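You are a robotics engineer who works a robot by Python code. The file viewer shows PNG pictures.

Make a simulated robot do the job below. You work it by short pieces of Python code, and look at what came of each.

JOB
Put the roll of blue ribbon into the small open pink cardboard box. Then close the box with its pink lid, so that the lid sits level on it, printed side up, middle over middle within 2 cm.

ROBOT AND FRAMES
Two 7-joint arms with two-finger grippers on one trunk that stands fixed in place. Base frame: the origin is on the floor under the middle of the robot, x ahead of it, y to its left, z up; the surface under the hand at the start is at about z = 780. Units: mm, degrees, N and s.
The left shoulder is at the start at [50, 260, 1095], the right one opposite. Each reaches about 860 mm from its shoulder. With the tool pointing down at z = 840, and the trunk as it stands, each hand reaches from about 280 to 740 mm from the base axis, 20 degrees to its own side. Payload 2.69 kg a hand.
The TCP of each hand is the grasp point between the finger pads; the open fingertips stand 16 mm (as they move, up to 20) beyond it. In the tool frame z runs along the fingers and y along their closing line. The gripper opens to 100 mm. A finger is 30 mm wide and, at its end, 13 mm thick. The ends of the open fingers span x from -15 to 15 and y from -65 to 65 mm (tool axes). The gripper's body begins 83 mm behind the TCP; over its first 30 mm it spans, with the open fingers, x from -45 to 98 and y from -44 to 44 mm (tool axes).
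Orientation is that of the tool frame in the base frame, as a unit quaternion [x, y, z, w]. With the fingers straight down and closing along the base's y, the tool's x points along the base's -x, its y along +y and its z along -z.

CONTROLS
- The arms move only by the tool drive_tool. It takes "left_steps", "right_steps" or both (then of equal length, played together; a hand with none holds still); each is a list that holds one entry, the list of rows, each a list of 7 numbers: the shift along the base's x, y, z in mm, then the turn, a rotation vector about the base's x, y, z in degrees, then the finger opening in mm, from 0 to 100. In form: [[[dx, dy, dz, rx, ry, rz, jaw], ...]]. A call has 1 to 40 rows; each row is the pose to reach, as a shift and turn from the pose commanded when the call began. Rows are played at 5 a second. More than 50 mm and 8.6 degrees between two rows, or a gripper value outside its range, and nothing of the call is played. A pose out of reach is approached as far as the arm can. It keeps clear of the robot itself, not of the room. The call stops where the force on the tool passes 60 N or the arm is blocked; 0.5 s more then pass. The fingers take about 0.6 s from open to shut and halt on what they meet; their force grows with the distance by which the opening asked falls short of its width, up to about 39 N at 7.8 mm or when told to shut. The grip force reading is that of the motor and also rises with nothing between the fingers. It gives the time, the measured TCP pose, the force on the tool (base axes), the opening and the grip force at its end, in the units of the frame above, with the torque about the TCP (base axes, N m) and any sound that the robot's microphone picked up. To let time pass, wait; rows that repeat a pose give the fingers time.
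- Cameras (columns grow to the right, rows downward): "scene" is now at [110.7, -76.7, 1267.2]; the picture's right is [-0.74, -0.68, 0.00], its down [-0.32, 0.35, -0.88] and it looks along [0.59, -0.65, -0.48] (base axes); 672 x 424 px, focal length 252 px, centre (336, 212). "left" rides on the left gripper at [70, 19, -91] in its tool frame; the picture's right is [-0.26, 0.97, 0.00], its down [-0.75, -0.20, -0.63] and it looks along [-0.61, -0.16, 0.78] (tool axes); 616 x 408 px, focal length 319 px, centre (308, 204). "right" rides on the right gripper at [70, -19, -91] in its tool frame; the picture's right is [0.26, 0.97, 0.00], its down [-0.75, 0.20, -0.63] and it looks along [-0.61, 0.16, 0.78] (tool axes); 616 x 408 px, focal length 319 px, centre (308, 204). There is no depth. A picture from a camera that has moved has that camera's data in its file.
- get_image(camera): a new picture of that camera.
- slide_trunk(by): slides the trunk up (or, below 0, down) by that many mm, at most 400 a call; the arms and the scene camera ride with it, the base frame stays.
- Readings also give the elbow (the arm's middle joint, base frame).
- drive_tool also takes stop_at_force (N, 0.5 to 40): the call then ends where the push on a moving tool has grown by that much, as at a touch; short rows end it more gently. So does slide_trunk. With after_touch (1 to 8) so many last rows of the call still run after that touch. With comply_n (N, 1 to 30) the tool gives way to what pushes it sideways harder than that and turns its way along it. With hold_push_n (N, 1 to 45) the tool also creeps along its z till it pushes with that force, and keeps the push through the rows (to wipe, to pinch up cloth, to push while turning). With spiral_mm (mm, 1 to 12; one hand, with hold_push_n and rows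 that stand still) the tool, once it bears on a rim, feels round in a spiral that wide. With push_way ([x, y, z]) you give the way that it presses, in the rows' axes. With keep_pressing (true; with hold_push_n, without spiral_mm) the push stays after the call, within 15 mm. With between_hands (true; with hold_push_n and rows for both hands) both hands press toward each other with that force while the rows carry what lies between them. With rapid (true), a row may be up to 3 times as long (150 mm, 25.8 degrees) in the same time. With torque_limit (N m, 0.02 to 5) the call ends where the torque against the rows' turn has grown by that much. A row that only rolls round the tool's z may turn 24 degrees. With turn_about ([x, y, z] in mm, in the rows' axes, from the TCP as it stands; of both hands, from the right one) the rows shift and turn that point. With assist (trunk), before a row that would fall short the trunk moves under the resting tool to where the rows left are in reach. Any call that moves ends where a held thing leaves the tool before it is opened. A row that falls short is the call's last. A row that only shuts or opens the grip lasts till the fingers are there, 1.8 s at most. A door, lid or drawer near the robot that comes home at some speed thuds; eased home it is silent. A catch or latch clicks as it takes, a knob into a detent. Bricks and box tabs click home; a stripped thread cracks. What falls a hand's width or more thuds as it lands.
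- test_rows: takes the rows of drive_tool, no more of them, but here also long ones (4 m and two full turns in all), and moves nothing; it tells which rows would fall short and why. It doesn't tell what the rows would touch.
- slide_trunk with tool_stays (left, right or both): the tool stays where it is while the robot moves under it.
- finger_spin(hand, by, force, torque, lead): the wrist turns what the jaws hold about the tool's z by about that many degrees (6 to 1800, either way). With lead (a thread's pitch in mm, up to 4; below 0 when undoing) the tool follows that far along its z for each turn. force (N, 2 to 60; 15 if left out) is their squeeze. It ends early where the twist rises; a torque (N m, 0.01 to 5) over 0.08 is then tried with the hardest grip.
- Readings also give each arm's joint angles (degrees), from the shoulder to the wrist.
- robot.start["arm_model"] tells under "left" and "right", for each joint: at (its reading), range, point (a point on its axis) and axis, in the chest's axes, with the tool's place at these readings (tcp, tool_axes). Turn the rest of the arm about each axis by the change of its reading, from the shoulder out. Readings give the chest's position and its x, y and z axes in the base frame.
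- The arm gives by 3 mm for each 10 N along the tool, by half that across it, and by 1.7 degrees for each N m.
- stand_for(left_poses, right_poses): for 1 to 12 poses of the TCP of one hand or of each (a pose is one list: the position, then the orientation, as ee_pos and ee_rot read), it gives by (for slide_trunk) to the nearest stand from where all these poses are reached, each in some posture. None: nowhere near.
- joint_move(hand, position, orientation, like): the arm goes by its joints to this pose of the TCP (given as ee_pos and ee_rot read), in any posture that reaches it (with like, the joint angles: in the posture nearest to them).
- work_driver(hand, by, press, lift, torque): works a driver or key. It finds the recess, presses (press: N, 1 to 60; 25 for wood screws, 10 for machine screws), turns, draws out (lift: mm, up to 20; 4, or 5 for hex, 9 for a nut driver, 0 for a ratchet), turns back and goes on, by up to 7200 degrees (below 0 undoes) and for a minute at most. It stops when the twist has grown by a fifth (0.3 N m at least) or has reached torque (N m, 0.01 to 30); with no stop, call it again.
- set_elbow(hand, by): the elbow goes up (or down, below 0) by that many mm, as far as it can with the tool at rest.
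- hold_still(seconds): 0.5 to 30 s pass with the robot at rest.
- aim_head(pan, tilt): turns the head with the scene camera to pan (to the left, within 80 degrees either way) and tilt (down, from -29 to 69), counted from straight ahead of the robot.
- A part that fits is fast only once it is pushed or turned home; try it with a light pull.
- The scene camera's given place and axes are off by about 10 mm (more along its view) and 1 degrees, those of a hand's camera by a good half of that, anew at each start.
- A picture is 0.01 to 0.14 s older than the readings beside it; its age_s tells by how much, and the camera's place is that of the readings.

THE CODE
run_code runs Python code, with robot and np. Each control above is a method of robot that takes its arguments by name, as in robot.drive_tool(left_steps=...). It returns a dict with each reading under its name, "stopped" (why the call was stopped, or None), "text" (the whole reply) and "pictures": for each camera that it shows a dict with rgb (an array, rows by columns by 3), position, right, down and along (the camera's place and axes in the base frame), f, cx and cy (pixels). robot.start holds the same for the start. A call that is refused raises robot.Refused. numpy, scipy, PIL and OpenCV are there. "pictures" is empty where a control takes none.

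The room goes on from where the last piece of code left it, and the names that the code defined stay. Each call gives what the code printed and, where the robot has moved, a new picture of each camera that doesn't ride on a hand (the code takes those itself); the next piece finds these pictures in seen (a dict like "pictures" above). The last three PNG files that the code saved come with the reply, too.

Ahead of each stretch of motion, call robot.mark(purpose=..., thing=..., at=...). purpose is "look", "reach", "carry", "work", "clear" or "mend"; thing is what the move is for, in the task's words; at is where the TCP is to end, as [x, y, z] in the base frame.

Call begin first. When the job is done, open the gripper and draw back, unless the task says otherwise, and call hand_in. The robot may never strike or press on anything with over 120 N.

Request:
begin()

```text
The code runs in /workdir/runs/start0.
time_s: 0.0
left_ee_pos: [442.3, -51.9, 1135.9]
left_ee_rot: [0.0, 1.0, 0.0, 0.0]
left_wrist_force: [-0.5, -0.3, 0.0]
left_torque: [-0.02, -0.02, -0.01]
left_finger_gap: 100.0
left_finger_force: 0.0
left_joint angles: [111.6, -1.3, -74.4, 69.2, 106.1, -110.9, 76.6]
left_elbow: [354.0, 235.5, 1222.6]
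right_ee_pos: [328.2, -481.5, 1152.3]
right_ee_rot: [-0.001, 1.0, 0.0, 0.001]
right_wrist_force: [0.1, -0.4, 0.0]
right_torque: [0.02, -0.04, -0.02]
right_finger_gap: 100.1
right_finger_force: 0.1
right_joint angles: [11.8, 115.4, 14.6, 101.5, 121.7, -109.1, 17.6]
right_elbow: [37.7, -556.1, 1241.0]
trunk travel left (down, up): [-153.0, 170.0]
chest position: [0.5, -0.9, 1095.1]
chest axes: [[1.0, 0.0, 0.0], [0.0, 1.0, 0.0], [0.0, 0.0, 1.0]]
head pan, tilt: [-47.3, 28.6]
at 0 s; pictures: scene
```

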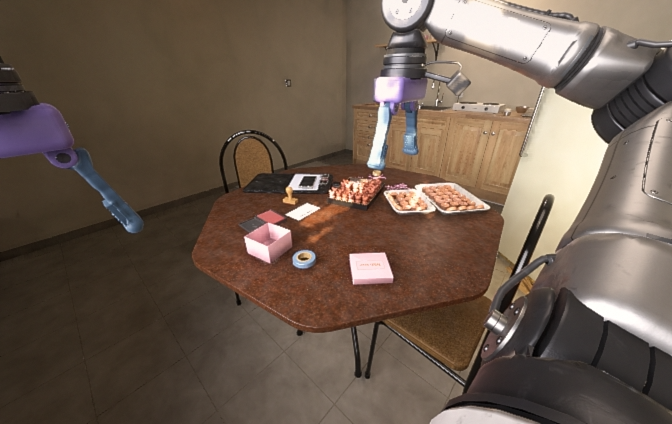

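```python
from PIL import Image
import cv2
def save(p,name,crop=None,s=1):
    im=Image.fromarray(p['rgb'])
    if crop: im=im.crop(crop)
    if s!=1: im=im.resize((int(im.width*s),int(im.height*s)),Image.BICUBIC)
    im.save(name)
def shot(c):
    return robot.get_image(camera=c)['pictures'][c]
S0=shot('scene');L0=shot('left');R0=shot('right')
for p in (S0,L0,R0): print({k:v for k,v in p.items() if k!='rgb'})
save(S0,'a.png',(220,190,420,310),6)
save(L0,'b.png',s=2);save(R0,'c.png',s=2)
print(robot.start.keys()); print(robot.start['arm_model'])
```

```text
{'position': array([ 110.7,  -76.7, 1267.2]), 'right': array([-0.7353, -0.6777,  0.    ]), 'down': array([-0.3245,  0.3521, -0.8779]), 'along': array([ 0.595 , -0.6456, -0.4788]), 'f': 251.5, 'cx': 336.0, 'cy': 212.0, 'age_s': 0.05}
{'position': array([ 371.3,  -31. , 1226. ]), 'right': array([ 0.2561,  0.9667, -0.0012]), 'down': array([ 0.7502, -0.198 ,  0.631 ]), 'along': array([ 0.6097, -0.1625, -0.7759]), 'f': 318.7, 'cx': 308.0, 'cy': 204.0, 'age_s': 0.033}
{'position': array([ 258.4, -501.9, 1243.3]), 'right': array([-2.582e-01,  9.661e-01,  1.000e-04]), 'down': array([0.7502, 0.2004, 0.6301]), 'along': array([ 0.6088,  0.1628, -0.7765]), 'f': 318.7, 'cx': 308.0, 'cy': 204.0, 'age_s': 0.035}
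dict_keys(['stopped', 'text', 'time_s', 'left_ee_pos', 'left_ee_rot', 'left_wrist_force', 'left_torque', 'left_finger_gap', 'left_finger_force', 'left_joint angles', 'left_elbow', 'right_ee_pos', 'right_ee_rot', 'right_wrist_force', 'right_torque', 'right_finger_gap', 'right_finger_force', 'right_joint angles', 'right_elbow', 'trunk travel left (down, up)', 'chest position', 'chest axes', 'head pan, tilt', 'pictures', 'arm_model'])
{'left': {'at': [111.63, -1.25, -74.38, 69.24, 106.05, -110.9, 76.56], 'range': [[-66.0, 170.0], [-23.0, 147.0], [-147.0, 147.0], [2.0, 144.0], [-164.0, 164.0], [-115.0, 115.0], [-172.0, 172.0]], 'point': [[50.0, 191.4, 0.0], [50.0, 260.0, 0.0], [142.0, 257.8, 36.5], [354.3, 233.5, 126.4], [394.9, 147.0, 168.2], [442.4, -50.6, 246.0], [442.4, -50.7, 191.0]], 'axis': [[0.0, -1.0, 0.0], [-0.3686, 0.0, 0.9296], [-0.9294, 0.0218, -0.3685], [0.3495, -0.2692, -0.8974], [-0.2184, 0.9081, -0.3574], [-0.9723, -0.2339, -0.0003], [-0.0005, 0.0006, 1.0]], 'slides': [False, False, False, False, False, False, False], 'tcp': [442.5, -50.8, 41.0], 'tool_axes': [[-1.0, -0.0015, -0.0005], [-0.0015, 1.0, -0.0006], [0.0005, -0.0006, -1.0]]}, 'right': {'at': [11.76, 115.43, 14.6, 101.52, 121.65, -109.13, 17.61], 'range': [[-66.0, 170.0], [-23.0, 147.0], [-147.0, 147.0], [2.0, 144.0], [-164.0, 164.0], [-115.0, 115.0], [-172.0, 172.0]], 'point': [[50.0, -191.4, 0.0], [50.0, -260.0, 0.0], [41.3, -349.4, 41.6], [39.1, -555.9, 147.1], [133.2, -543.8, 190.6], [329.2, -481.5, 261.9], [329.1, -481.5, 206.9]], 'axis': [[0.0, -1.0, 0.0], [-0.979, 0.0, -0.2038], [-0.0875, -0.9031, 0.4204], [-0.4248, 0.4155, 0.8043], [0.9004, 0.2863, 0.3276], [0.3031, -0.953, -0.0001], [-0.0001, 0.0, -1.0]], 'slides': [False, False, False, False, False, False, False], 'tcp': [329.1, -481.5, 56.9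], 'tool_axes': [[-1.0, -0.0005, 0.0001], [-0.0005, 1.0, 0.0], [-0.0001, 0.0, -1.0]]}}
at 0 s; pictures: a.png, b.png, c.png
```

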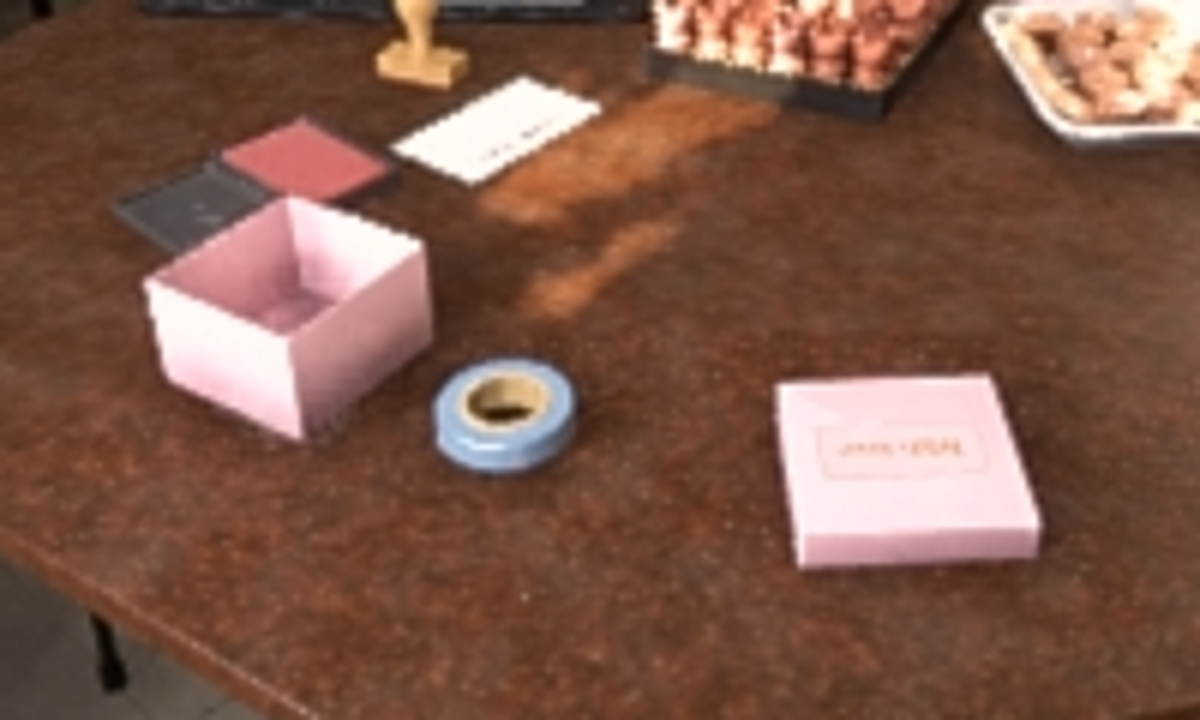

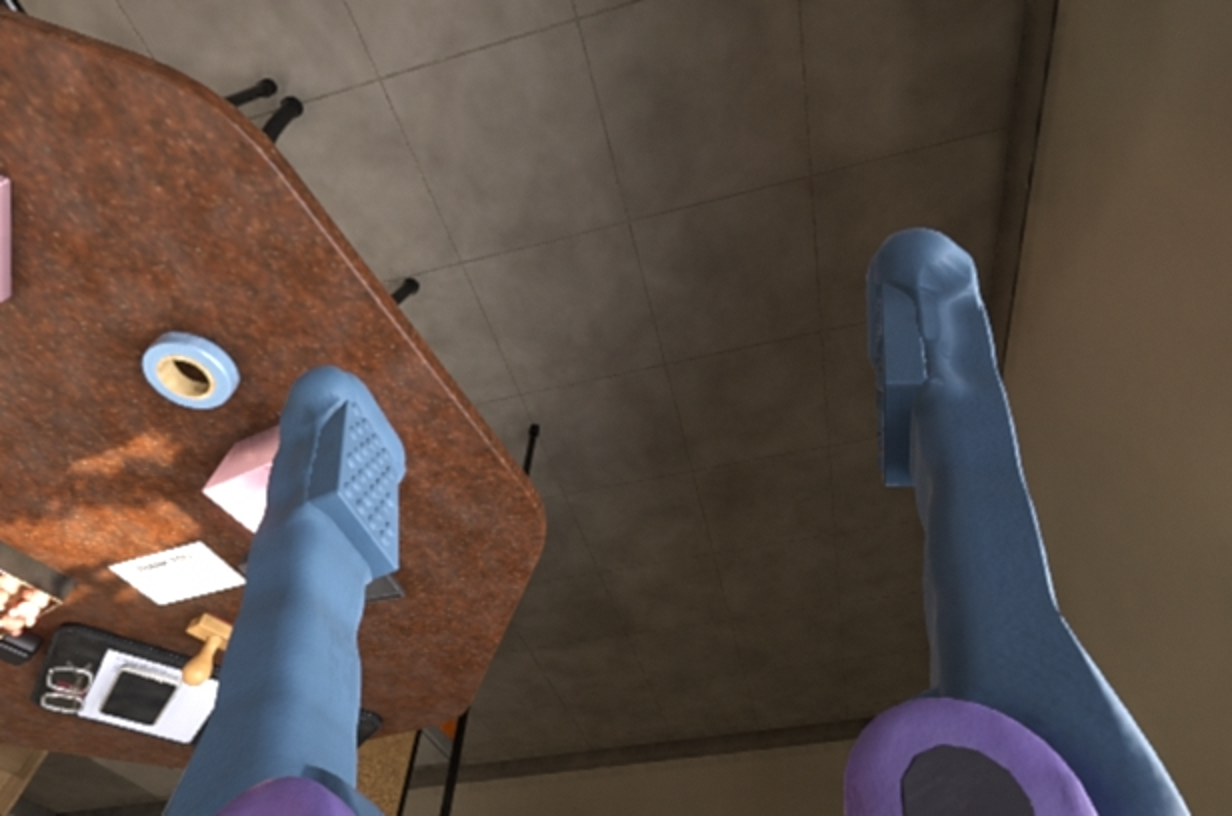

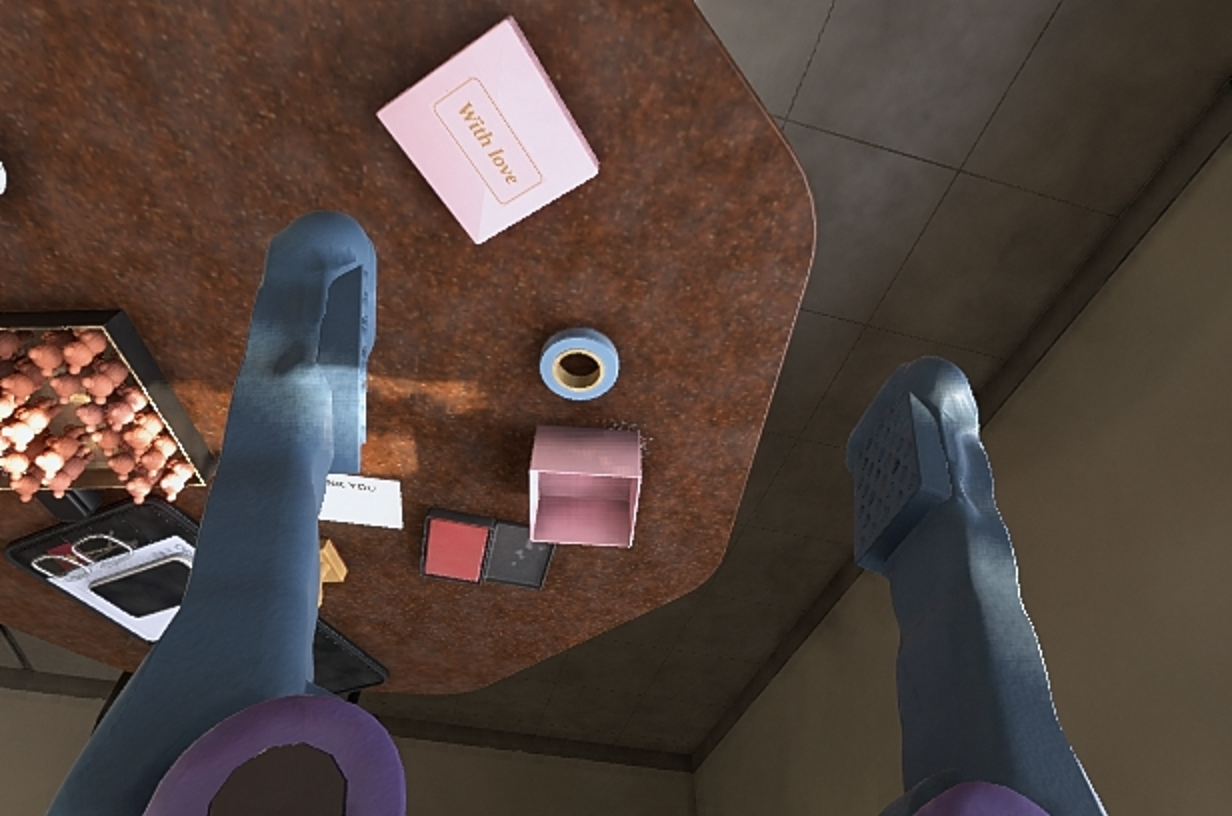

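```python
save(R0,'a.png',(175,0,315,130),8)
save(R0,'b.png',(240,150,350,290),8)
save(S0,'c.png',(235,215,325,275),12)
```

```text
at 0 s; pictures: a.png, b.png, c.png
```

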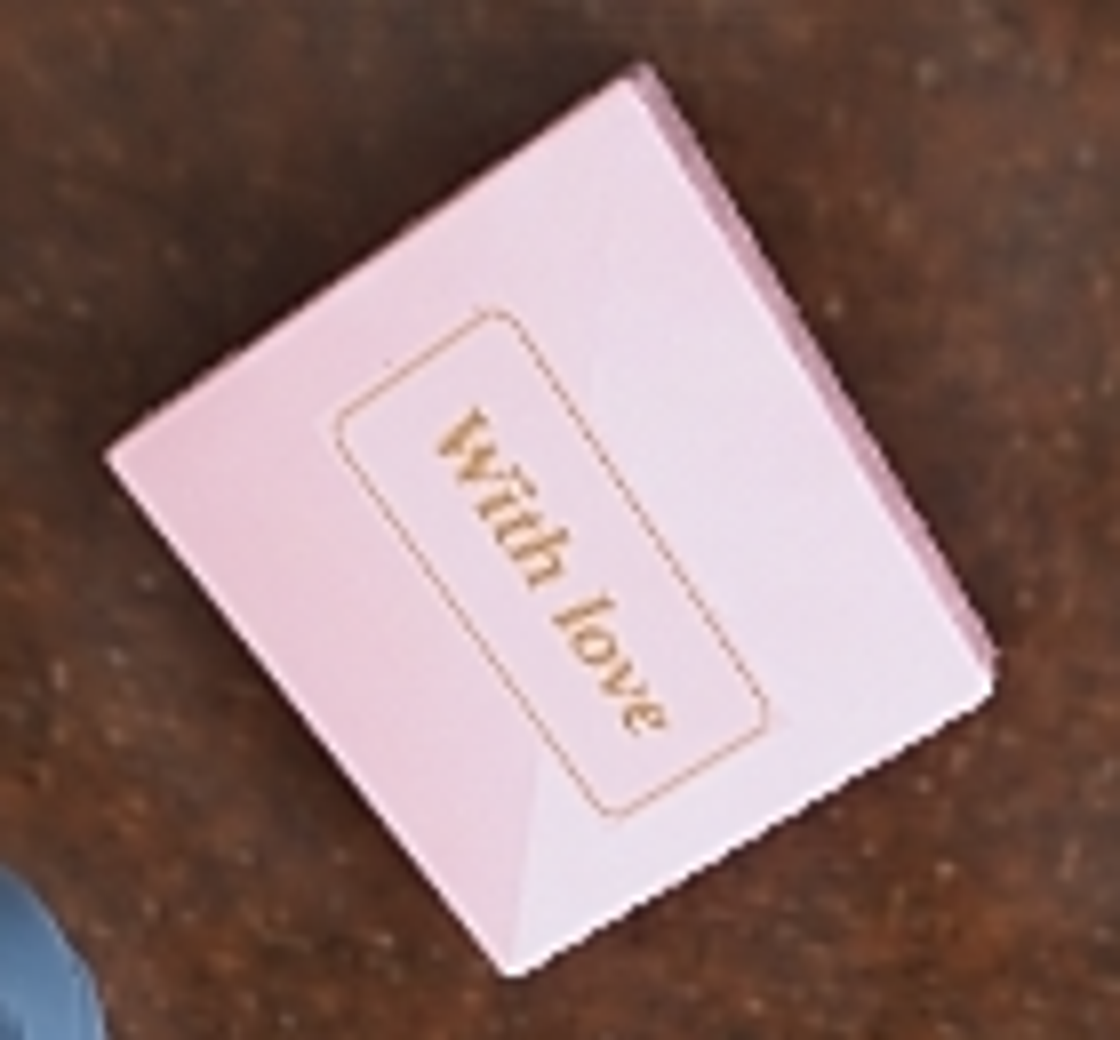

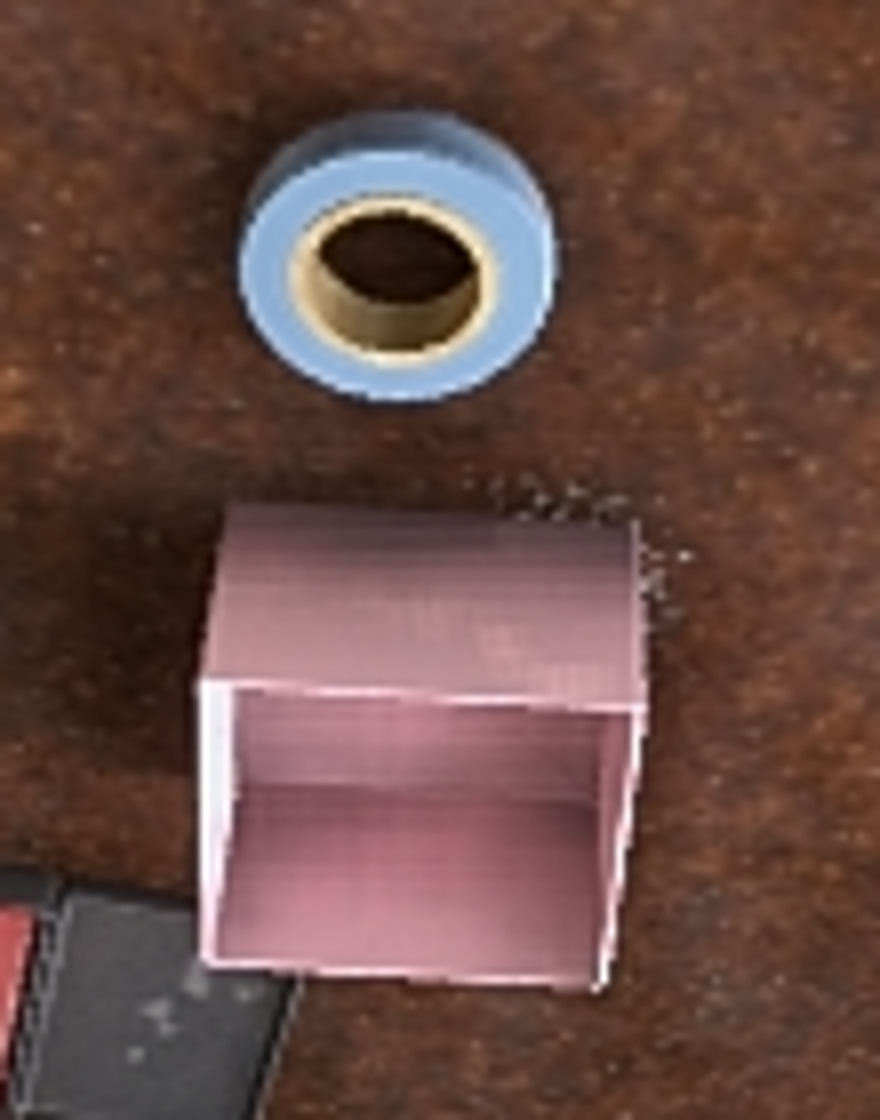

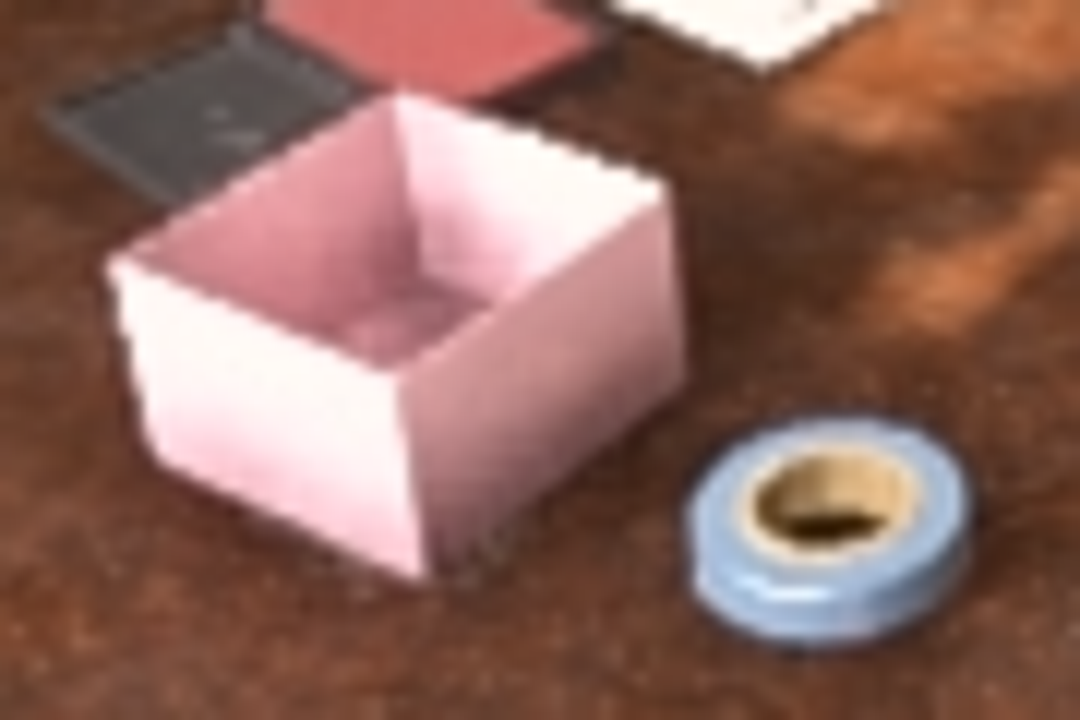

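```python
np.set_printoptions(precision=1,suppress=True)
def ray(p,uv):
    d=p['along']+p['right']*(uv[0]-p['cx'])/p['f']+p['down']*(uv[1]-p['cy'])/p['f']
    return np.array(p['position'],float),d/np.linalg.norm(d)
def onz(p,uv,z):
    o,d=ray(p,uv); return o+d*(z-o[2])/d[2]
def tri(*obs):
    A=np.zeros((3,3));b=np.zeros(3);rs=[]
    for p,uv in obs:
        o,d=ray(p,uv);M=np.eye(3)-np.outer(d,d);A+=M;b+=M@o;rs.append((o,M))
    x=np.linalg.solve(A,b)
    return x,[round(float(np.linalg.norm(M@(x-o))),1) for o,M in rs]
def proj(p,X):
    d=np.array(X,float)-p['position'];z=d@p['along']
    return np.stack([p['cx']+p['f']*(d@p['right'])/z,p['cy']+p['f']*(d@p['down'])/z],-1)
def cr(x0,y0,s): return lambda u,v:(x0+u/s,y0+v/s)
ra=cr(175,0,8);rb=cr(240,150,8);sc=cr(235,215,12);sa=cr(220,190,6)
box={'near+y':(rb(647,708),sc(395,378)),'near-y':(rb(198,678),sc(668,184)),'far-y':(rb(203,966),sc(398,90)),'far+y':(rb(606,990),sc(106,262)),
'bot near+y':(rb(638,523),sc(425,583)),'bot near-y':(rb(230,502),sc(687,378)),
'roll':(rb(396,277),sc(832,503)),
'lid1':(ra(105,455),sa(992,373)),'lid2':(ra(630,78),sa(1042,525)),'lid3':(ra(995,690),sa(800,533)),'lid4':(ra(510,980),sa(777,383)),
'lid2b':(ra(648,60),sa(1036,556)),'lid3b':(ra(1000,655),sa(800,568))}
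for k,(r,s) in box.items(): print(k,*tri((R0,r),(S0,s)))
print(tri((R0,rb(396,277)),(L0,(187/2,374/2))))
print(tri((R0,rb(396,277)),(L0,(187/2,374/2)),(S0,sc(832,503))))
print(tri((R0,rb(198,678)),(L0,(203/2,491/2))))
```

```text
near+y [ 648.3 -373.6  837.1] [0.2, 0.2]
near-y [ 668.9 -472.4  835. ] [1.4, 1.4]
far-y [ 767.2 -453.9  833.4] [0.2, 0.2]
far+y [ 749.2 -354.6  834. ] [0.4, 0.4]
bot near+y [ 649.1 -373.6  773.8] [0.7, 0.7]
bot near-y [ 668.2 -471.2  773.8] [0.7, 0.7]
roll [ 580.7 -449.1  791.1] [1.2, 1.2]
lid1 [ 410.3 -623.4  798.8] [2.2, 2.2]
lid2 [ 335.8 -548.8  796.8] [2.3, 2.3]
lid3 [ 411.2 -473.3  795.6] [2.6, 2.6]
lid4 [ 487.6 -548.4  794.1] [2.4, 2.4]
lid2b [ 336.  -548.3  778.5] [2.5, 2.5]
lid3b [ 410.8 -472.9  775.9] [1.9, 1.9]
(array([ 576.7, -450.8,  800.5]), [3.4, 3.4])
(array([ 578.2, -449.6,  797.3]), [2.7, 5.2, 4.1])
(array([ 662.8, -473.9,  845.6]), [4.6, 4.6])
at 0 s; pictures: none, as the robot has not moved
```

```python
save(R0,'a.png',(110,90,220,260),6)
save(R0,'b.png',(400,160,520,310),7)
save(S0,'c.png',(350,20,490,185),6)
```

```text
at 0 s; pictures: a.png, b.png, c.png
```

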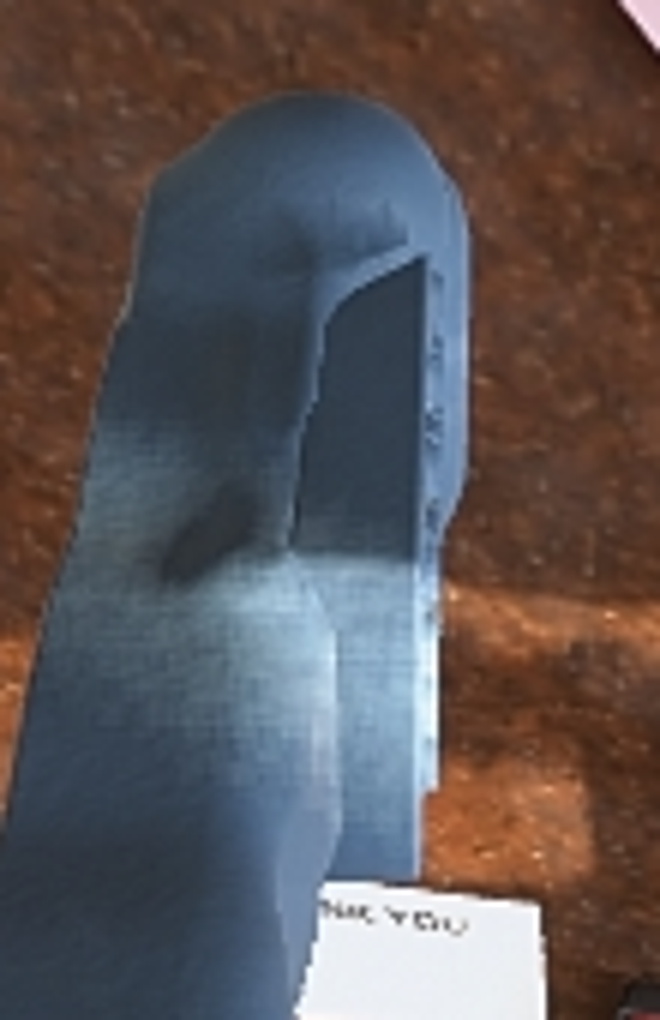

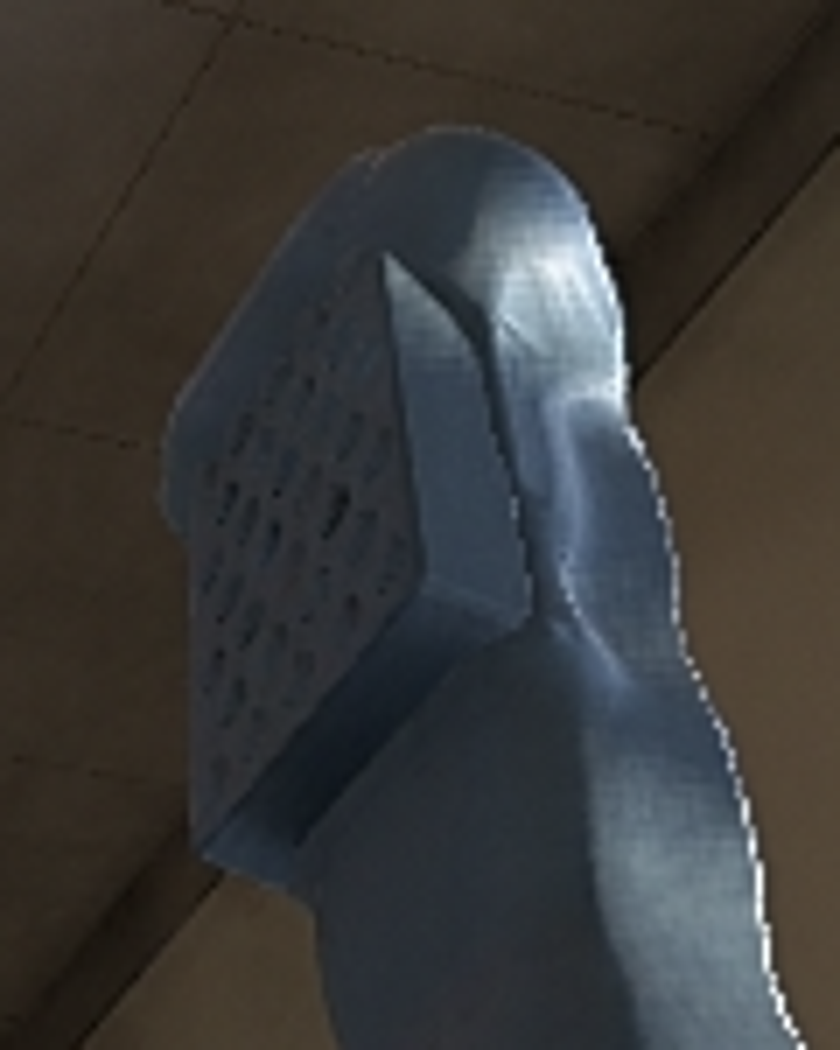

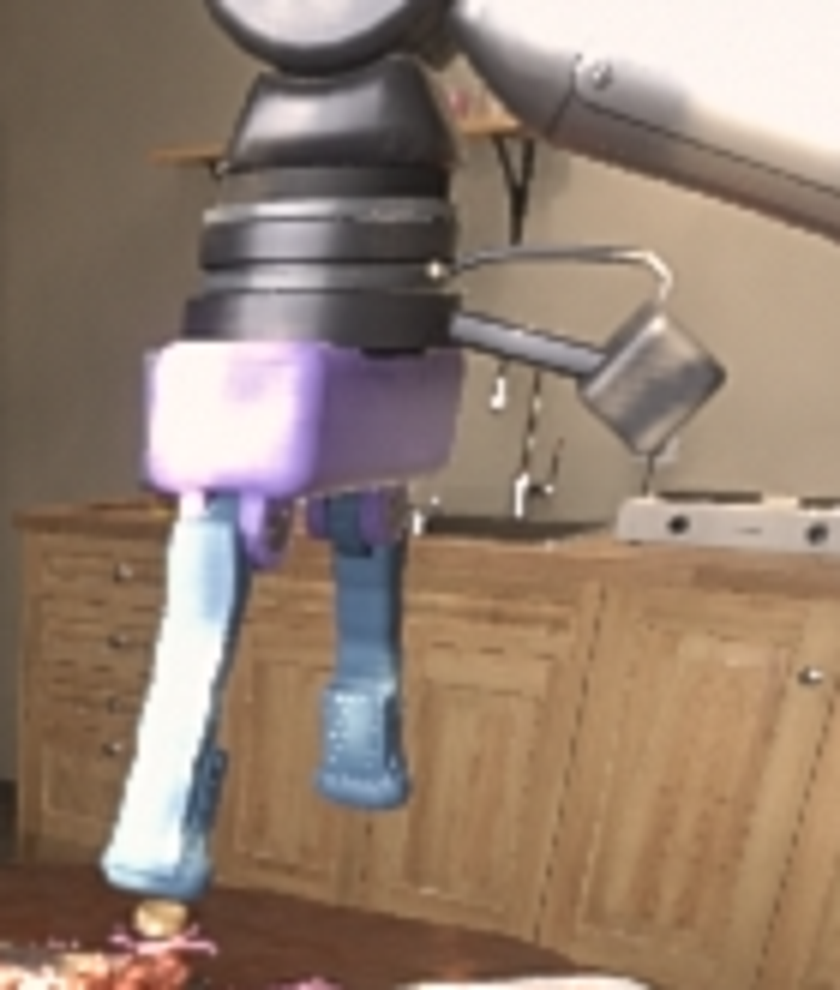

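```python
from scipy.spatial.transform import Rotation as Rot
st=robot.start
def totool(p,pos,rot):
    Rm=Rot.from_quat(rot).as_matrix()
    q=dict(p);q['position']=Rm.T@(p['position']-np.array(pos))
    for k in('right','down','along'): q[k]=Rm.T@p[k]
    return q
Rt=totool(R0,st['right_ee_pos'],st['right_ee_rot'])
Rm_=dict(Rt)
for k in('position','right','down','along'): Rm_[k]=Rt[k]*np.array([1,-1,1])
fa=cr(110,90,6);fb=cr(400,160,7)
for n,a,b in [('tip+x',fa(427,255),fb(385,250)),('base+x',fa(420,562),fb(424,577)),('base-x',fa(422,880),fb(200,857)),('top',fa(320,90),fb(450,125))]:
    print(n,tri((Rt,b),(Rm_,a)))
# table outline
for uv in [(215,197),(192,255),(198,268),(296,326),(312,331),(330,328),(478,297),(490,287),(503,228),(503,215)]:
    print(uv,onz(S0,uv,776))
for uv in [(694,0),(795,150),(817,220),(722,565)]:
    print(uv,onz(R0,(uv[0]/2,uv[1]/2),776))
print(np.linalg.norm(onz(R0,rb(239,270),793)-onz(R0,rb(557,272),793)),np.linalg.norm(onz(R0,rb(305,275),793)-onz(R0,rb(483,280),793)))
for P in ([411,-548,790],[450,-510,790],[700,-360,840]):
  for q in ([0,1,0,0],(Rot.from_euler('x',-60,degrees=True)*Rot.from_quat([0,1,0,0])).as_quat().tolist(),(Rot.from_euler('xz',[-65,40],degrees=True)*Rot.from_quat([0,1,0,0])).as_quat().tolist()):
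    print(P,np.round(q,2),robot.stand_for(left_poses=[P+q])['text'])
for P in ([708,-413,800],[708,-413,900],[580,-449,795],[411,-548,795]):
    print(P,robot.stand_for(right_poses=[P+[0,1,0,0]])['text'])
```

```text
tip+x (array([18.4, 45.6, -4.3]), [0.1, 0.1])
base+x (array([ 17.1,  39.2, -26.7]), [0.3, 0.3])
base-x (array([ -1.3,  38.7, -27.2]), [0.3, 0.3])
top (array([18.2, 55.7, 10.6]), [0.1, 0.1])
(215, 197) [1225.8 -469.   776. ]
(192, 255) [ 860.9 -230.9  776. ]
(198, 268) [ 785.4 -219.   776. ]
(296, 326) [ 427.2 -288.6  776. ]
(312, 331) [ 391.7 -304.3  776. ]
(330, 328) [ 368.  -336.3  776. ]
(478, 297) [ 155.1 -652.6  776. ]
(490, 287) [ 142.5 -710.5  776. ]
(503, 228) [  189.8 -1062.7   776. ]
(503, 215) [  214.  -1172.4   776. ]
(694, 0) [ 296.8 -441.4  776. ]
(795, 150) [ 363.8 -342.   776. ]
(817, 220) [ 407.  -303.6  776. ]
(722, 565) [ 823.  -221.5  776. ]
68.78645218111129 38.5623082497401
[411, -548, 790] [0 1 0 0] by: None
[411, -548, 790] [ 0.   0.9 -0.5  0. ] by: None
[411, -548, 790] [-0.3  0.8 -0.5  0.2] by: None
[450, -510, 790] [0 1 0 0] by: None
[450, -510, 790] [ 0.   0.9 -0.5  0. ] by: None
[450, -510, 790] [-0.3  0.8 -0.5  0.2] by: None
[700, -360, 840] [0 1 0 0] by: None
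[700, -360, 840] [ 0.   0.9 -0.5  0. ] by: None
[700, -360, 840] [-0.3  0.8 -0.5  0.2] by: None
[708, -413, 800] by: None
[708, -413, 900] by: None
[580, -449, 795] by: -100.0
[411, -548, 795] by: 0.0
at 0 s; pictures: scene
```

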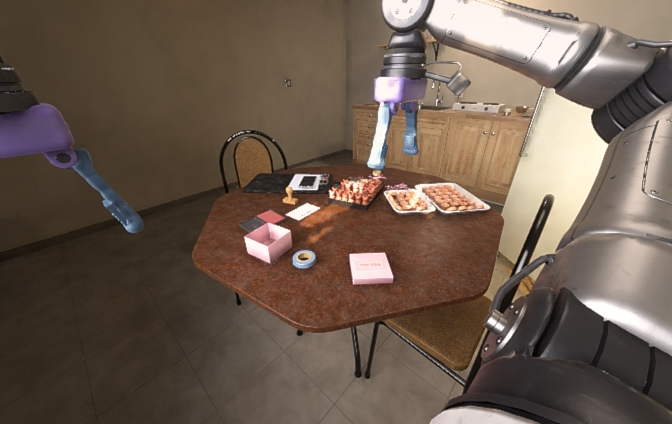

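```python
DOWN=Rot.from_quat([0,1,0,0])
def ori(yaw,lean=0,az=None):
    az=yaw if az is None else az
    ax=np.array([np.sin(np.radians(az)),-np.cos(np.radians(az)),0])
    return Rot.from_rotvec(ax*np.radians(lean))*Rot.from_euler('z',yaw,degrees=True)*DOWN
print(np.round(ori(0,10).as_matrix(),2).tolist())
for yaw in(-34,11):
  for lean in (6,8,10,12,15):
    q=ori(yaw,lean).as_quat().tolist()
    print(yaw,lean,[robot.stand_for(right_poses=[[704,-414,z]+q])['text'] for z in (800,850,890)])
am=st['arm_model']['right'];P=np.array(am['point'])
print(np.linalg.norm(P[3]-P[1]),np.linalg.norm(P[5]-P[3]))
```

```text
[[-0.98, 0.0, 0.17], [0.0, 1.0, 0.0], [-0.17, 0.0, -0.98]]
-34 6 ['by: None', 'by: None', 'by: None']
-34 8 ['by: None', 'by: None', 'by: None']
-34 10 ['by: None', 'by: None', 'by: None']
-34 12 ['by: None', 'by: None', 'by: None']
-34 15 ['by: None', 'by: None', 'by: None']
11 6 ['by: None', 'by: None', 'by: None']
11 8 ['by: None', 'by: None', 'by: None']
11 10 ['by: None', 'by: None', 'by: None']
11 12 ['by: None', 'by: None', 'by: None']
11 15 ['by: None', 'by: None', 'by: None']
330.626723057892 320.73729125251396
at 0 s; pictures: scene
```

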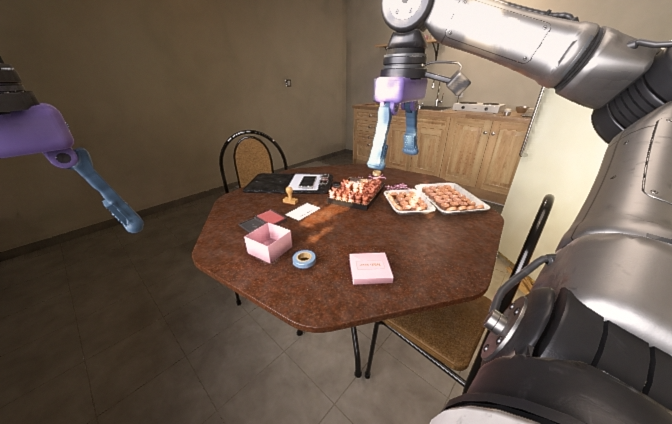

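```python
cur_p=np.array(st['right_ee_pos']);cur_R=Rot.from_quat(st['right_ee_rot'])
def row(p,R,j): return [*(np.array(p,float)-cur_p).tolist(),*np.degrees((R*cur_R.inv()).as_rotvec()).tolist(),float(j)]
def test(*w): return robot.test_rows(right_steps=[[row(*x) for x in w]])['text']
for yaw in(-34,11):
  for lean in (18,22,26,30,35,40):
    q=ori(yaw,lean).as_quat().tolist()
    print(yaw,lean,[robot.stand_for(right_poses=[[704,-414,z]+q])['text'] for z in (800,850,890)])
for lean in (0,5,8,10,12,15,20):
    print(lean,test(([704,-414,895],ori(-34,lean,-13),70)))
print(test(([580,-449,795],ori(-34,0,-13),70)))
```

```text
-34 18 ['by: -100.0', 'by: 0.0', 'by: 0.0']
-34 22 ['by: -100.0', 'by: 0.0', 'by: 0.0']
-34 26 ['by: -100.0', 'by: 0.0', 'by: 0.0']
-34 30 ['by: -100.0', 'by: 0.0', 'by: 0.0']
-34 35 ['by: -100.0', 'by: 0.0', 'by: 0.0']
-34 40 ['by: -100.0', 'by: -100.0', 'by: 0.0']
11 18 ['by: -100.0', 'by: 0.0', 'by: 0.0']
11 22 ['by: -100.0', 'by: 0.0', 'by: 0.0']
11 26 ['by: -100.0', 'by: 0.0', 'by: 0.0']
11 30 ['by: -100.0', 'by: 0.0', 'by: 0.0']
11 35 ['by: -100.0', 'by: 0.0', 'by: 0.0']
11 40 ['by: -100.0', 'by: -100.0', 'by: 0.0']
0 right hand would fall short: row 1 (row 1: joint 1, 2 at its end (1 is at the shoulder); short by 89.0 mm and 6.0 degrees; no clear posture reaches the last pose from here; it does with the tool turned by [6.0, -29.0, 0.0] degrees about the base axes; with assist the robot looks for a place from which the rows are in reach)
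5 right hand would fall short: row 1 (row 1: joint 1, 2 at its end (1 is at the shoulder); short by 71.0 mm and 5.0 degrees; no clear posture reaches the last pose from here; it does with the tool turned by [6.0, -29.0, 1.0] degrees about the base axes; with assist the robot looks for a place from which the rows are in reach)
8 right hand would fall short: row 1 (row 1: joint 1, 2 at its end (1 is at the shoulder); short by 63.0 mm and 4.0 degrees; another posture of the arm reaches the last pose; with assist the robot looks for a place from which the rows are in reach)
10 right hand would fall short: row 1 (row 1: joint 1, 2 at its end (1 is at the shoulder); short by 56.0 mm and 5.0 degrees; another posture of the arm reaches the last pose; with assist the robot looks for a place from which the rows are in reach)
12 right hand would fall short: row 1 (row 1: joint 1, 2 at its end (1 is at the shoulder); short by 47.0 mm and 4.0 degrees; another posture of the arm reaches the last pose; with assist the robot looks for a place from which the rows are in reach)
15 right hand would fall short: row 1 (row 1: joint 1, 2 at its end (1 is at the shoulder); short by 38.0 mm and 3.0 degrees; another posture of the arm reaches the last pose; with assist the robot looks for a place from which the rows are in reach)
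20 right hand would fall short: row 1 (row 1: joint 1, 2 at its end (1 is at the shoulder); short by 22.0 mm and 2.0 degrees; another posture of the arm reaches the last pose; with assist the robot looks for a place from which the rows are in reach)
right hand would fall short: row 1 (row 1: joint 1, 2 at its end (1 is at the shoulder); short by 9.0 mm and 1.0 degrees; another posture of the arm reaches the last pose; with assist the robot looks for a place from which the rows are in reach)
at 0 s; pictures: scene
```

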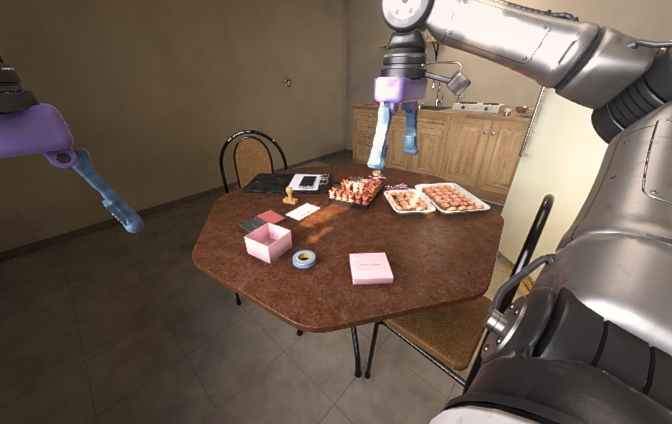

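```python
from scipy.optimize import least_squares
def fk(q,chest=(0.5,-0.9,1095.1),hand='right'):
    am=st['arm_model'][hand];Rm=np.eye(3);t=np.zeros(3);pts=[]
    for i in range(7):
        p=np.array(am['point'][i]);a=np.array(am['axis'][i]);a=a/np.linalg.norm(a)
        pts.append(Rm@p+t+chest)
        r=Rot.from_rotvec(a*np.radians(q[i]-am['at'][i])).as_matrix()
        t=t+Rm@(p-r@p);Rm=Rm@r
    return Rm@np.array(am['tcp'])+t+chest,Rot.from_matrix(Rm@np.array(am['tool_axes']).T),np.array(pts)
rng=np.array(st['arm_model']['right']['range'])
def ik(p,R,q0,chest=(0.5,-0.9,1095.1),ez=None):
    def f(q):
        a,b,pts=fk(q,chest)
        return np.r_[a-p,3*np.degrees((b*R.inv()).as_rotvec()),0.003*(q-q0),0 if ez is None else 0.05*(pts[3,2]-ez)]
    s=least_squares(f,np.clip(q0,rng[:,0]+1,rng[:,1]-1),bounds=(rng[:,0],rng[:,1]))
    return s.x,np.linalg.norm(s.fun[:6]),fk(s.x,chest)[2][3]
q0=np.array(st['right_joint angles'])
ql=np.array([100,45,-75,60,100,-95,0.])
for cz in (1095,1020):
  ch=(0.5,-0.9,cz)
  for p,R in [([440,-500,980],ori(-15,5)),([560,-445,900],ori(-34,10,-13)),([580,-449,795],ori(-34,10,-13)),([704,-414,895],ori(-34,10,-13)),([704,-414,800],ori(-34,10,-13)),([411,-548,800],ori(45,12)),([708,-414,845],ori(11,12))]:
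    print(cz,p,*ik(np.array(p),R,ql,ch))
q1=ik(np.array([440,-500,980]),ori(-15,5),ql)[0]
for s in np.linspace(0,1,11):
    a,b,pts=fk(q0+(q1-q0)*s);print(a,np.round(b.as_matrix()[:,2]*100),pts[3])
```

```text
1095 [440, -500, 980] [  95.1   80.4  -80.5   99.9   90.5 -100.    34.4] 0.000269873776844325 [ 124.7 -583.  1104.8]
1095 [560, -445, 900] [ 86.7  62.  -84.1  85.   82.3 -84.7  57. ] 0.0003650128695944956 [ 223.  -542.8 1086.9]
1095 [580, -449, 795] [ 76.7  57.2 -86.7  76.4  79.2 -72.2  54.8] 0.00040846688655550004 [ 241.3 -527.3 1050.9]
1095 [704, -414, 895] [ 89.3  29.  -87.   32.3  84.7 -81.3  37.3] 0.0002102348686161784 [ 348.7 -403.7 1092.6]
1095 [704, -414, 800] [ 80.8  25.9 -87.3  26.   85.2 -72.3  34.7] 0.0003177298908800943 [ 352.5 -386.8 1047.2]
1095 [411, -548, 800] [ 79.3  89.4 -95.3  95.3  96.7 -64.9 -41.9] 0.0003277260264977183 [  72.9 -590.7 1088.8]
1095 [708, -414, 845] [ 84.1  29.3 -85.2  29.9  88.  -74.8 -10.8] 0.00045478031422718784 [ 346.6 -405.1 1066.3]
1020 [440, -500, 980] [ 102.6   76.1  -76.5   94.8   92.5 -111.2   34. ] 0.0002273600538436824 [ 145.2 -576.6 1045.8]
1020 [560, -445, 900] [ 94.2  60.7 -81.9  83.1  84.8 -93.7  55.8] 0.0003167932463281747 [ 228.6 -539.  1035.8]
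1020 [580, -449, 795] [ 84.   58.7 -85.   79.   81.4 -80.9  54.6] 0.00036261433110976356 [ 238.1 -532.6 1002. ]
1020 [704, -414, 895] [ 96.4  27.  -87.1  28.2  85.1 -88.   35.1] 0.0003205062419291347 [ 351.7 -392.7 1054.6]
1020 [704, -414, 800] [ 87.5  28.9 -87.1  32.   84.6 -79.5  37.3] 0.00020960125211673915 [ 348.7 -403.1 1008. ]
1020 [411, -548, 800] [ 86.3  91.6 -89.7  97.6  97.4 -77.4 -40.1] 0.00029008942236023977 [  61.  -591.4 1019.4]
1020 [708, -414, 845] [ 91.   29.9 -85.1  31.1  87.9 -81.8 -10. ] 0.0004401156464788009 [ 346.3 -408.4 1027. ]
[ 329.7 -482.3 1152.1] [   0.    0. -100.] [  39.5 -556.9 1242. ]
[ 325.2 -508.9 1132.5] [   3.    3. -100.] [  26.3 -566.5 1219. ]
[ 324.1 -528.6 1109.2] [   4.    7. -100.] [  19.1 -574.6 1194.8]
[ 327.5 -541.3 1084.1] [  6.   9. -99.] [  18.  -581.1 1170.9]
[ 335.4 -547.2 1058.9] [  6.  12. -99.] [  22.8 -586.  1148.5]
[ 347.6 -546.9 1035.4] [  7.  13. -99.] [  32.8 -589.3 1129.1]
[ 363.2 -541.6 1014.9] [  7.  13. -99.] [  47.1 -591.  1113.6]
[ 381.4 -532.6  998.7] [  7.  12. -99.] [  64.8 -591.1 1103. ]
[ 400.9 -521.5  987.3] [  7.   9. -99.] [  84.5 -589.8 1097.8]
[ 420.7 -510.1  981. ] [   7.    4. -100.] [ 104.9 -587.  1098.5]
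[ 440. -500.  980.] [   8.   -2. -100.] [ 124.6 -583.  1104.9]
at 0 s; pictures: none, as the robot has not moved
```

```python
def camat(p,R):
    q=dict(Rt);M=R.as_matrix();q['position']=M@Rt['position']+np.array(p)
    for k in('right','down','along'): q[k]=M@Rt[k]
    return q
BX=np.array([[648.3,-373.6,836],[668.9,-472.4,836],[767.2,-453.9,836],[749.2,-354.6,836],[580,-449,793]])
for p in ([561,-436,905],[557,-434,930],[553,-431,950]):
    print(p,proj(camat(p,ori(-34,12)),BX).tolist().__repr__()[:0],proj(camat(p,ori(-34,12)),BX).round().tolist())
q1=ik(np.array([557,-434,930]),ori(-34,12),np.array([90,62,-75,80,90,-90,55.]))[0];print(q1)
for s in np.linspace(0,1,11):
    a,b,pts=fk(q0+(q1-q0)*s);print(a,np.round(b.as_matrix()[:,2]*100),pts[3])
```

```text
[561, -436, 905]  [[453.0, 186.0], [317.0, 228.0], [366.0, 281.0], [478.0, 259.0], [311.0, 90.0]]
[557, -434, 930]  [[441.0, 164.0], [317.0, 206.0], [363.0, 260.0], [467.0, 238.0], [311.0, 76.0]]
[553, -431, 950]  [[432.0, 151.0], [316.0, 192.0], [360.0, 246.0], [458.0, 223.0], [311.0, 69.0]]
[ 87.9  60.5 -81.   88.   78.2 -91.2  60.6]
[ 329.7 -482.3 1152.1] [   0.    0. -100.] [  39.5 -556.9 1242. ]
[ 334.1 -514.7 1123.2] [   4.    6. -100.] [  31.4 -570.6 1209.2]
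[ 343.3 -537.  1089. ] [  7.  11. -99.] [  31.6 -580.9 1175.9]
[ 358.1 -548.5 1052.4] [  8.  15. -99.] [  40.1 -587.7 1144.2]
[ 378.7 -549.3 1016.6] [  9.  17. -98.] [  56.2 -590.8 1116. ]
[ 404.2 -540.6  984.3] [  9.  18. -98.] [  78.7 -590.3 1093.1]
[ 433.2 -524.2  957.7] [  9.  17. -98.] [ 106.3 -586.3 1076.8]
[ 464.2 -502.6  938.4] [  9.  13. -99.] [ 137.2 -578.8 1068.2]
[ 495.7 -478.6  927. ] [ 10.   7. -99.] [ 169.4 -568.2 1067.8]
[ 526.8 -455.   924.1] [ 13.  -1. -99.] [ 201.1 -554.6 1075.6]
[ 557. -434.  930.] [ 17. -12. -98.] [ 230.3 -538.3 1091.5]
at 0 s; pictures: none, as the robot has not moved
```

```python
robot.mark(purpose="reach",thing="roll of blue ribbon",at=[580,-449,797])
G1=ori(-34,12)
r=robot.joint_move(hand='right',position=[557,-434,930],orientation=G1.as_quat().tolist(),like=q1.tolist())
print(r['text'])
cur_p=np.array([557,-434,930.]);cur_R=G1
R1=shot('right');r1=r;S1=shot('scene')
save(R1,'a.png',s=2)
```

```text
time_s: 3.2
left_ee_pos: [442.4, -51.9, 1136.0]
left_ee_rot: [0.0, 1.0, 0.0, 0.0]
left_wrist_force: [0.2, 0.1, -0.1]
left_torque: [0.01, -0.01, -0.05]
left_finger_gap: 100.0
left_finger_force: 0.1
left_joint angles: [111.8, -1.2, -74.5, 69.2, 106.2, -110.8, 76.5]
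left_elbow: [354.0, 235.5, 1222.6]
right_ee_pos: [556.8, -433.0, 930.2]
right_ee_rot: [0.292, 0.951, -0.033, 0.099]
right_wrist_force: [-0.2, -0.5, 0.5]
right_torque: [0.03, -0.03, 0.0]
right_finger_gap: 100.1
right_finger_force: 0.0
right_joint angles: [85.8, 60.1, -77.9, 87.8, 76.9, -92.6, 60.4]
right_elbow: [230.5, -535.5, 1084.6]
trunk travel left (down, up): [-153.0, 170.0]
chest position: [0.5, -1.0, 1094.6]
chest axes: [[1.0, 0.0001, 0.0001], [-0.0001, 1.0, 0.0001], [-0.0001, -0.0001, 1.0]]
head pan, tilt: [-47.3, 28.6]
at 3 s; pictures: scene, a.png
```

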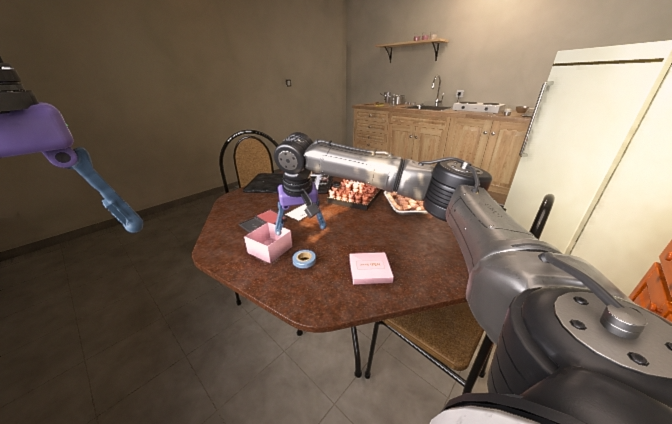

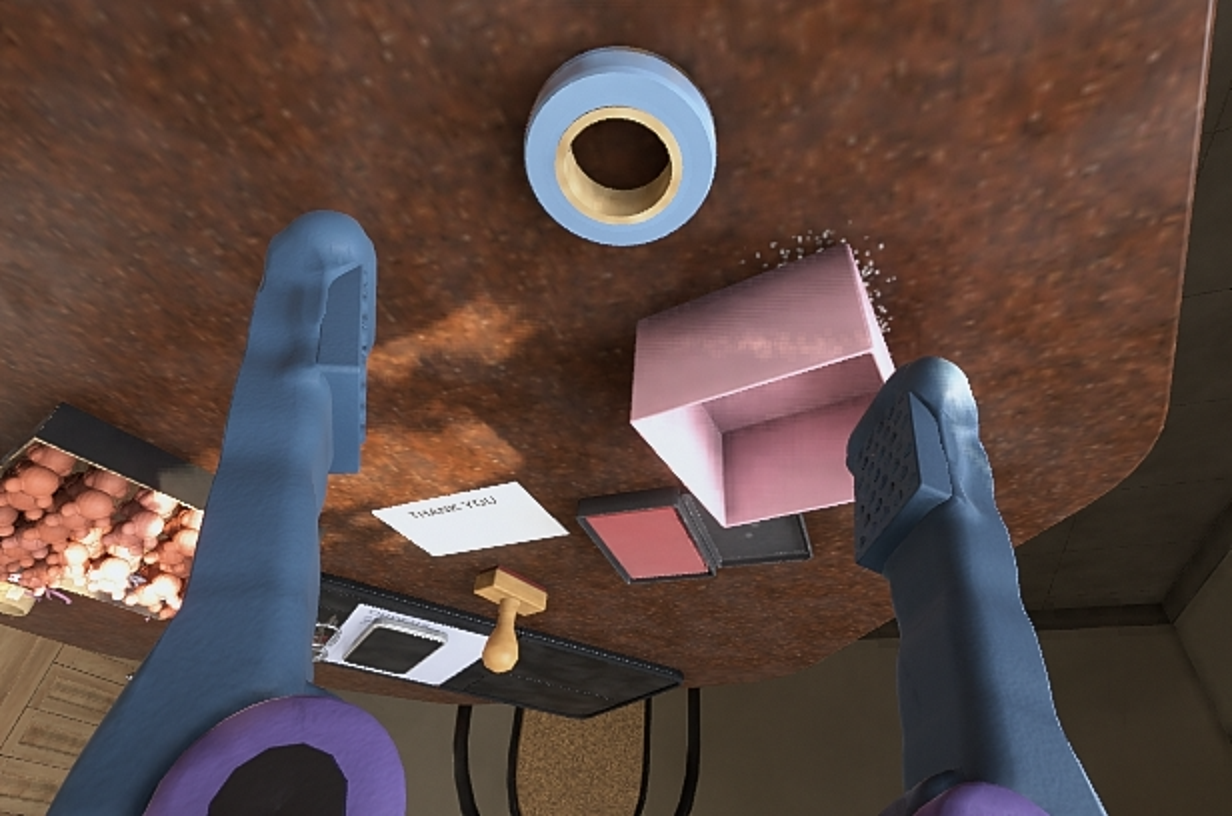

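```python
save(R1,'a.png',(250,15,370,135),8)
save(R1,'b.png',(305,110,460,275),6)
save(S1,'c.png',(240,170,400,295),7)
for lean in (8,10,12,14):
    g=ori(-34,lean)
    print(lean,test(([580,-449,797],g,90),([580,-449,880],g,60),([706,-414,880],g,60),([708,-414,798],g,60)))
for lean in (8,10,12,14):
    g=ori(11,lean)
    print(lean,test(([411,-548,805],ori(45,lean),100),([411,-548,880],ori(45,lean),100),([708,-414,880],g,100),([708,-414,845],g,100)))
```

```text
8 right hand would fall short: row 4 (row 4: joint 4 at its end (1 is at the shoulder); short by 11.0 mm and 0.0 degrees; the last pose is in reach with the trunk moved by -50.0 mm; with assist the robot looks for a place from which the rows are in reach)
10 every row is in reach
12 every row is in reach
14 every row is in reach
8 every row is in reach
10 every row is in reach
12 every row is in reach
14 every row is in reach
at 3 s; pictures: scene, a.png, b.png, c.png
```

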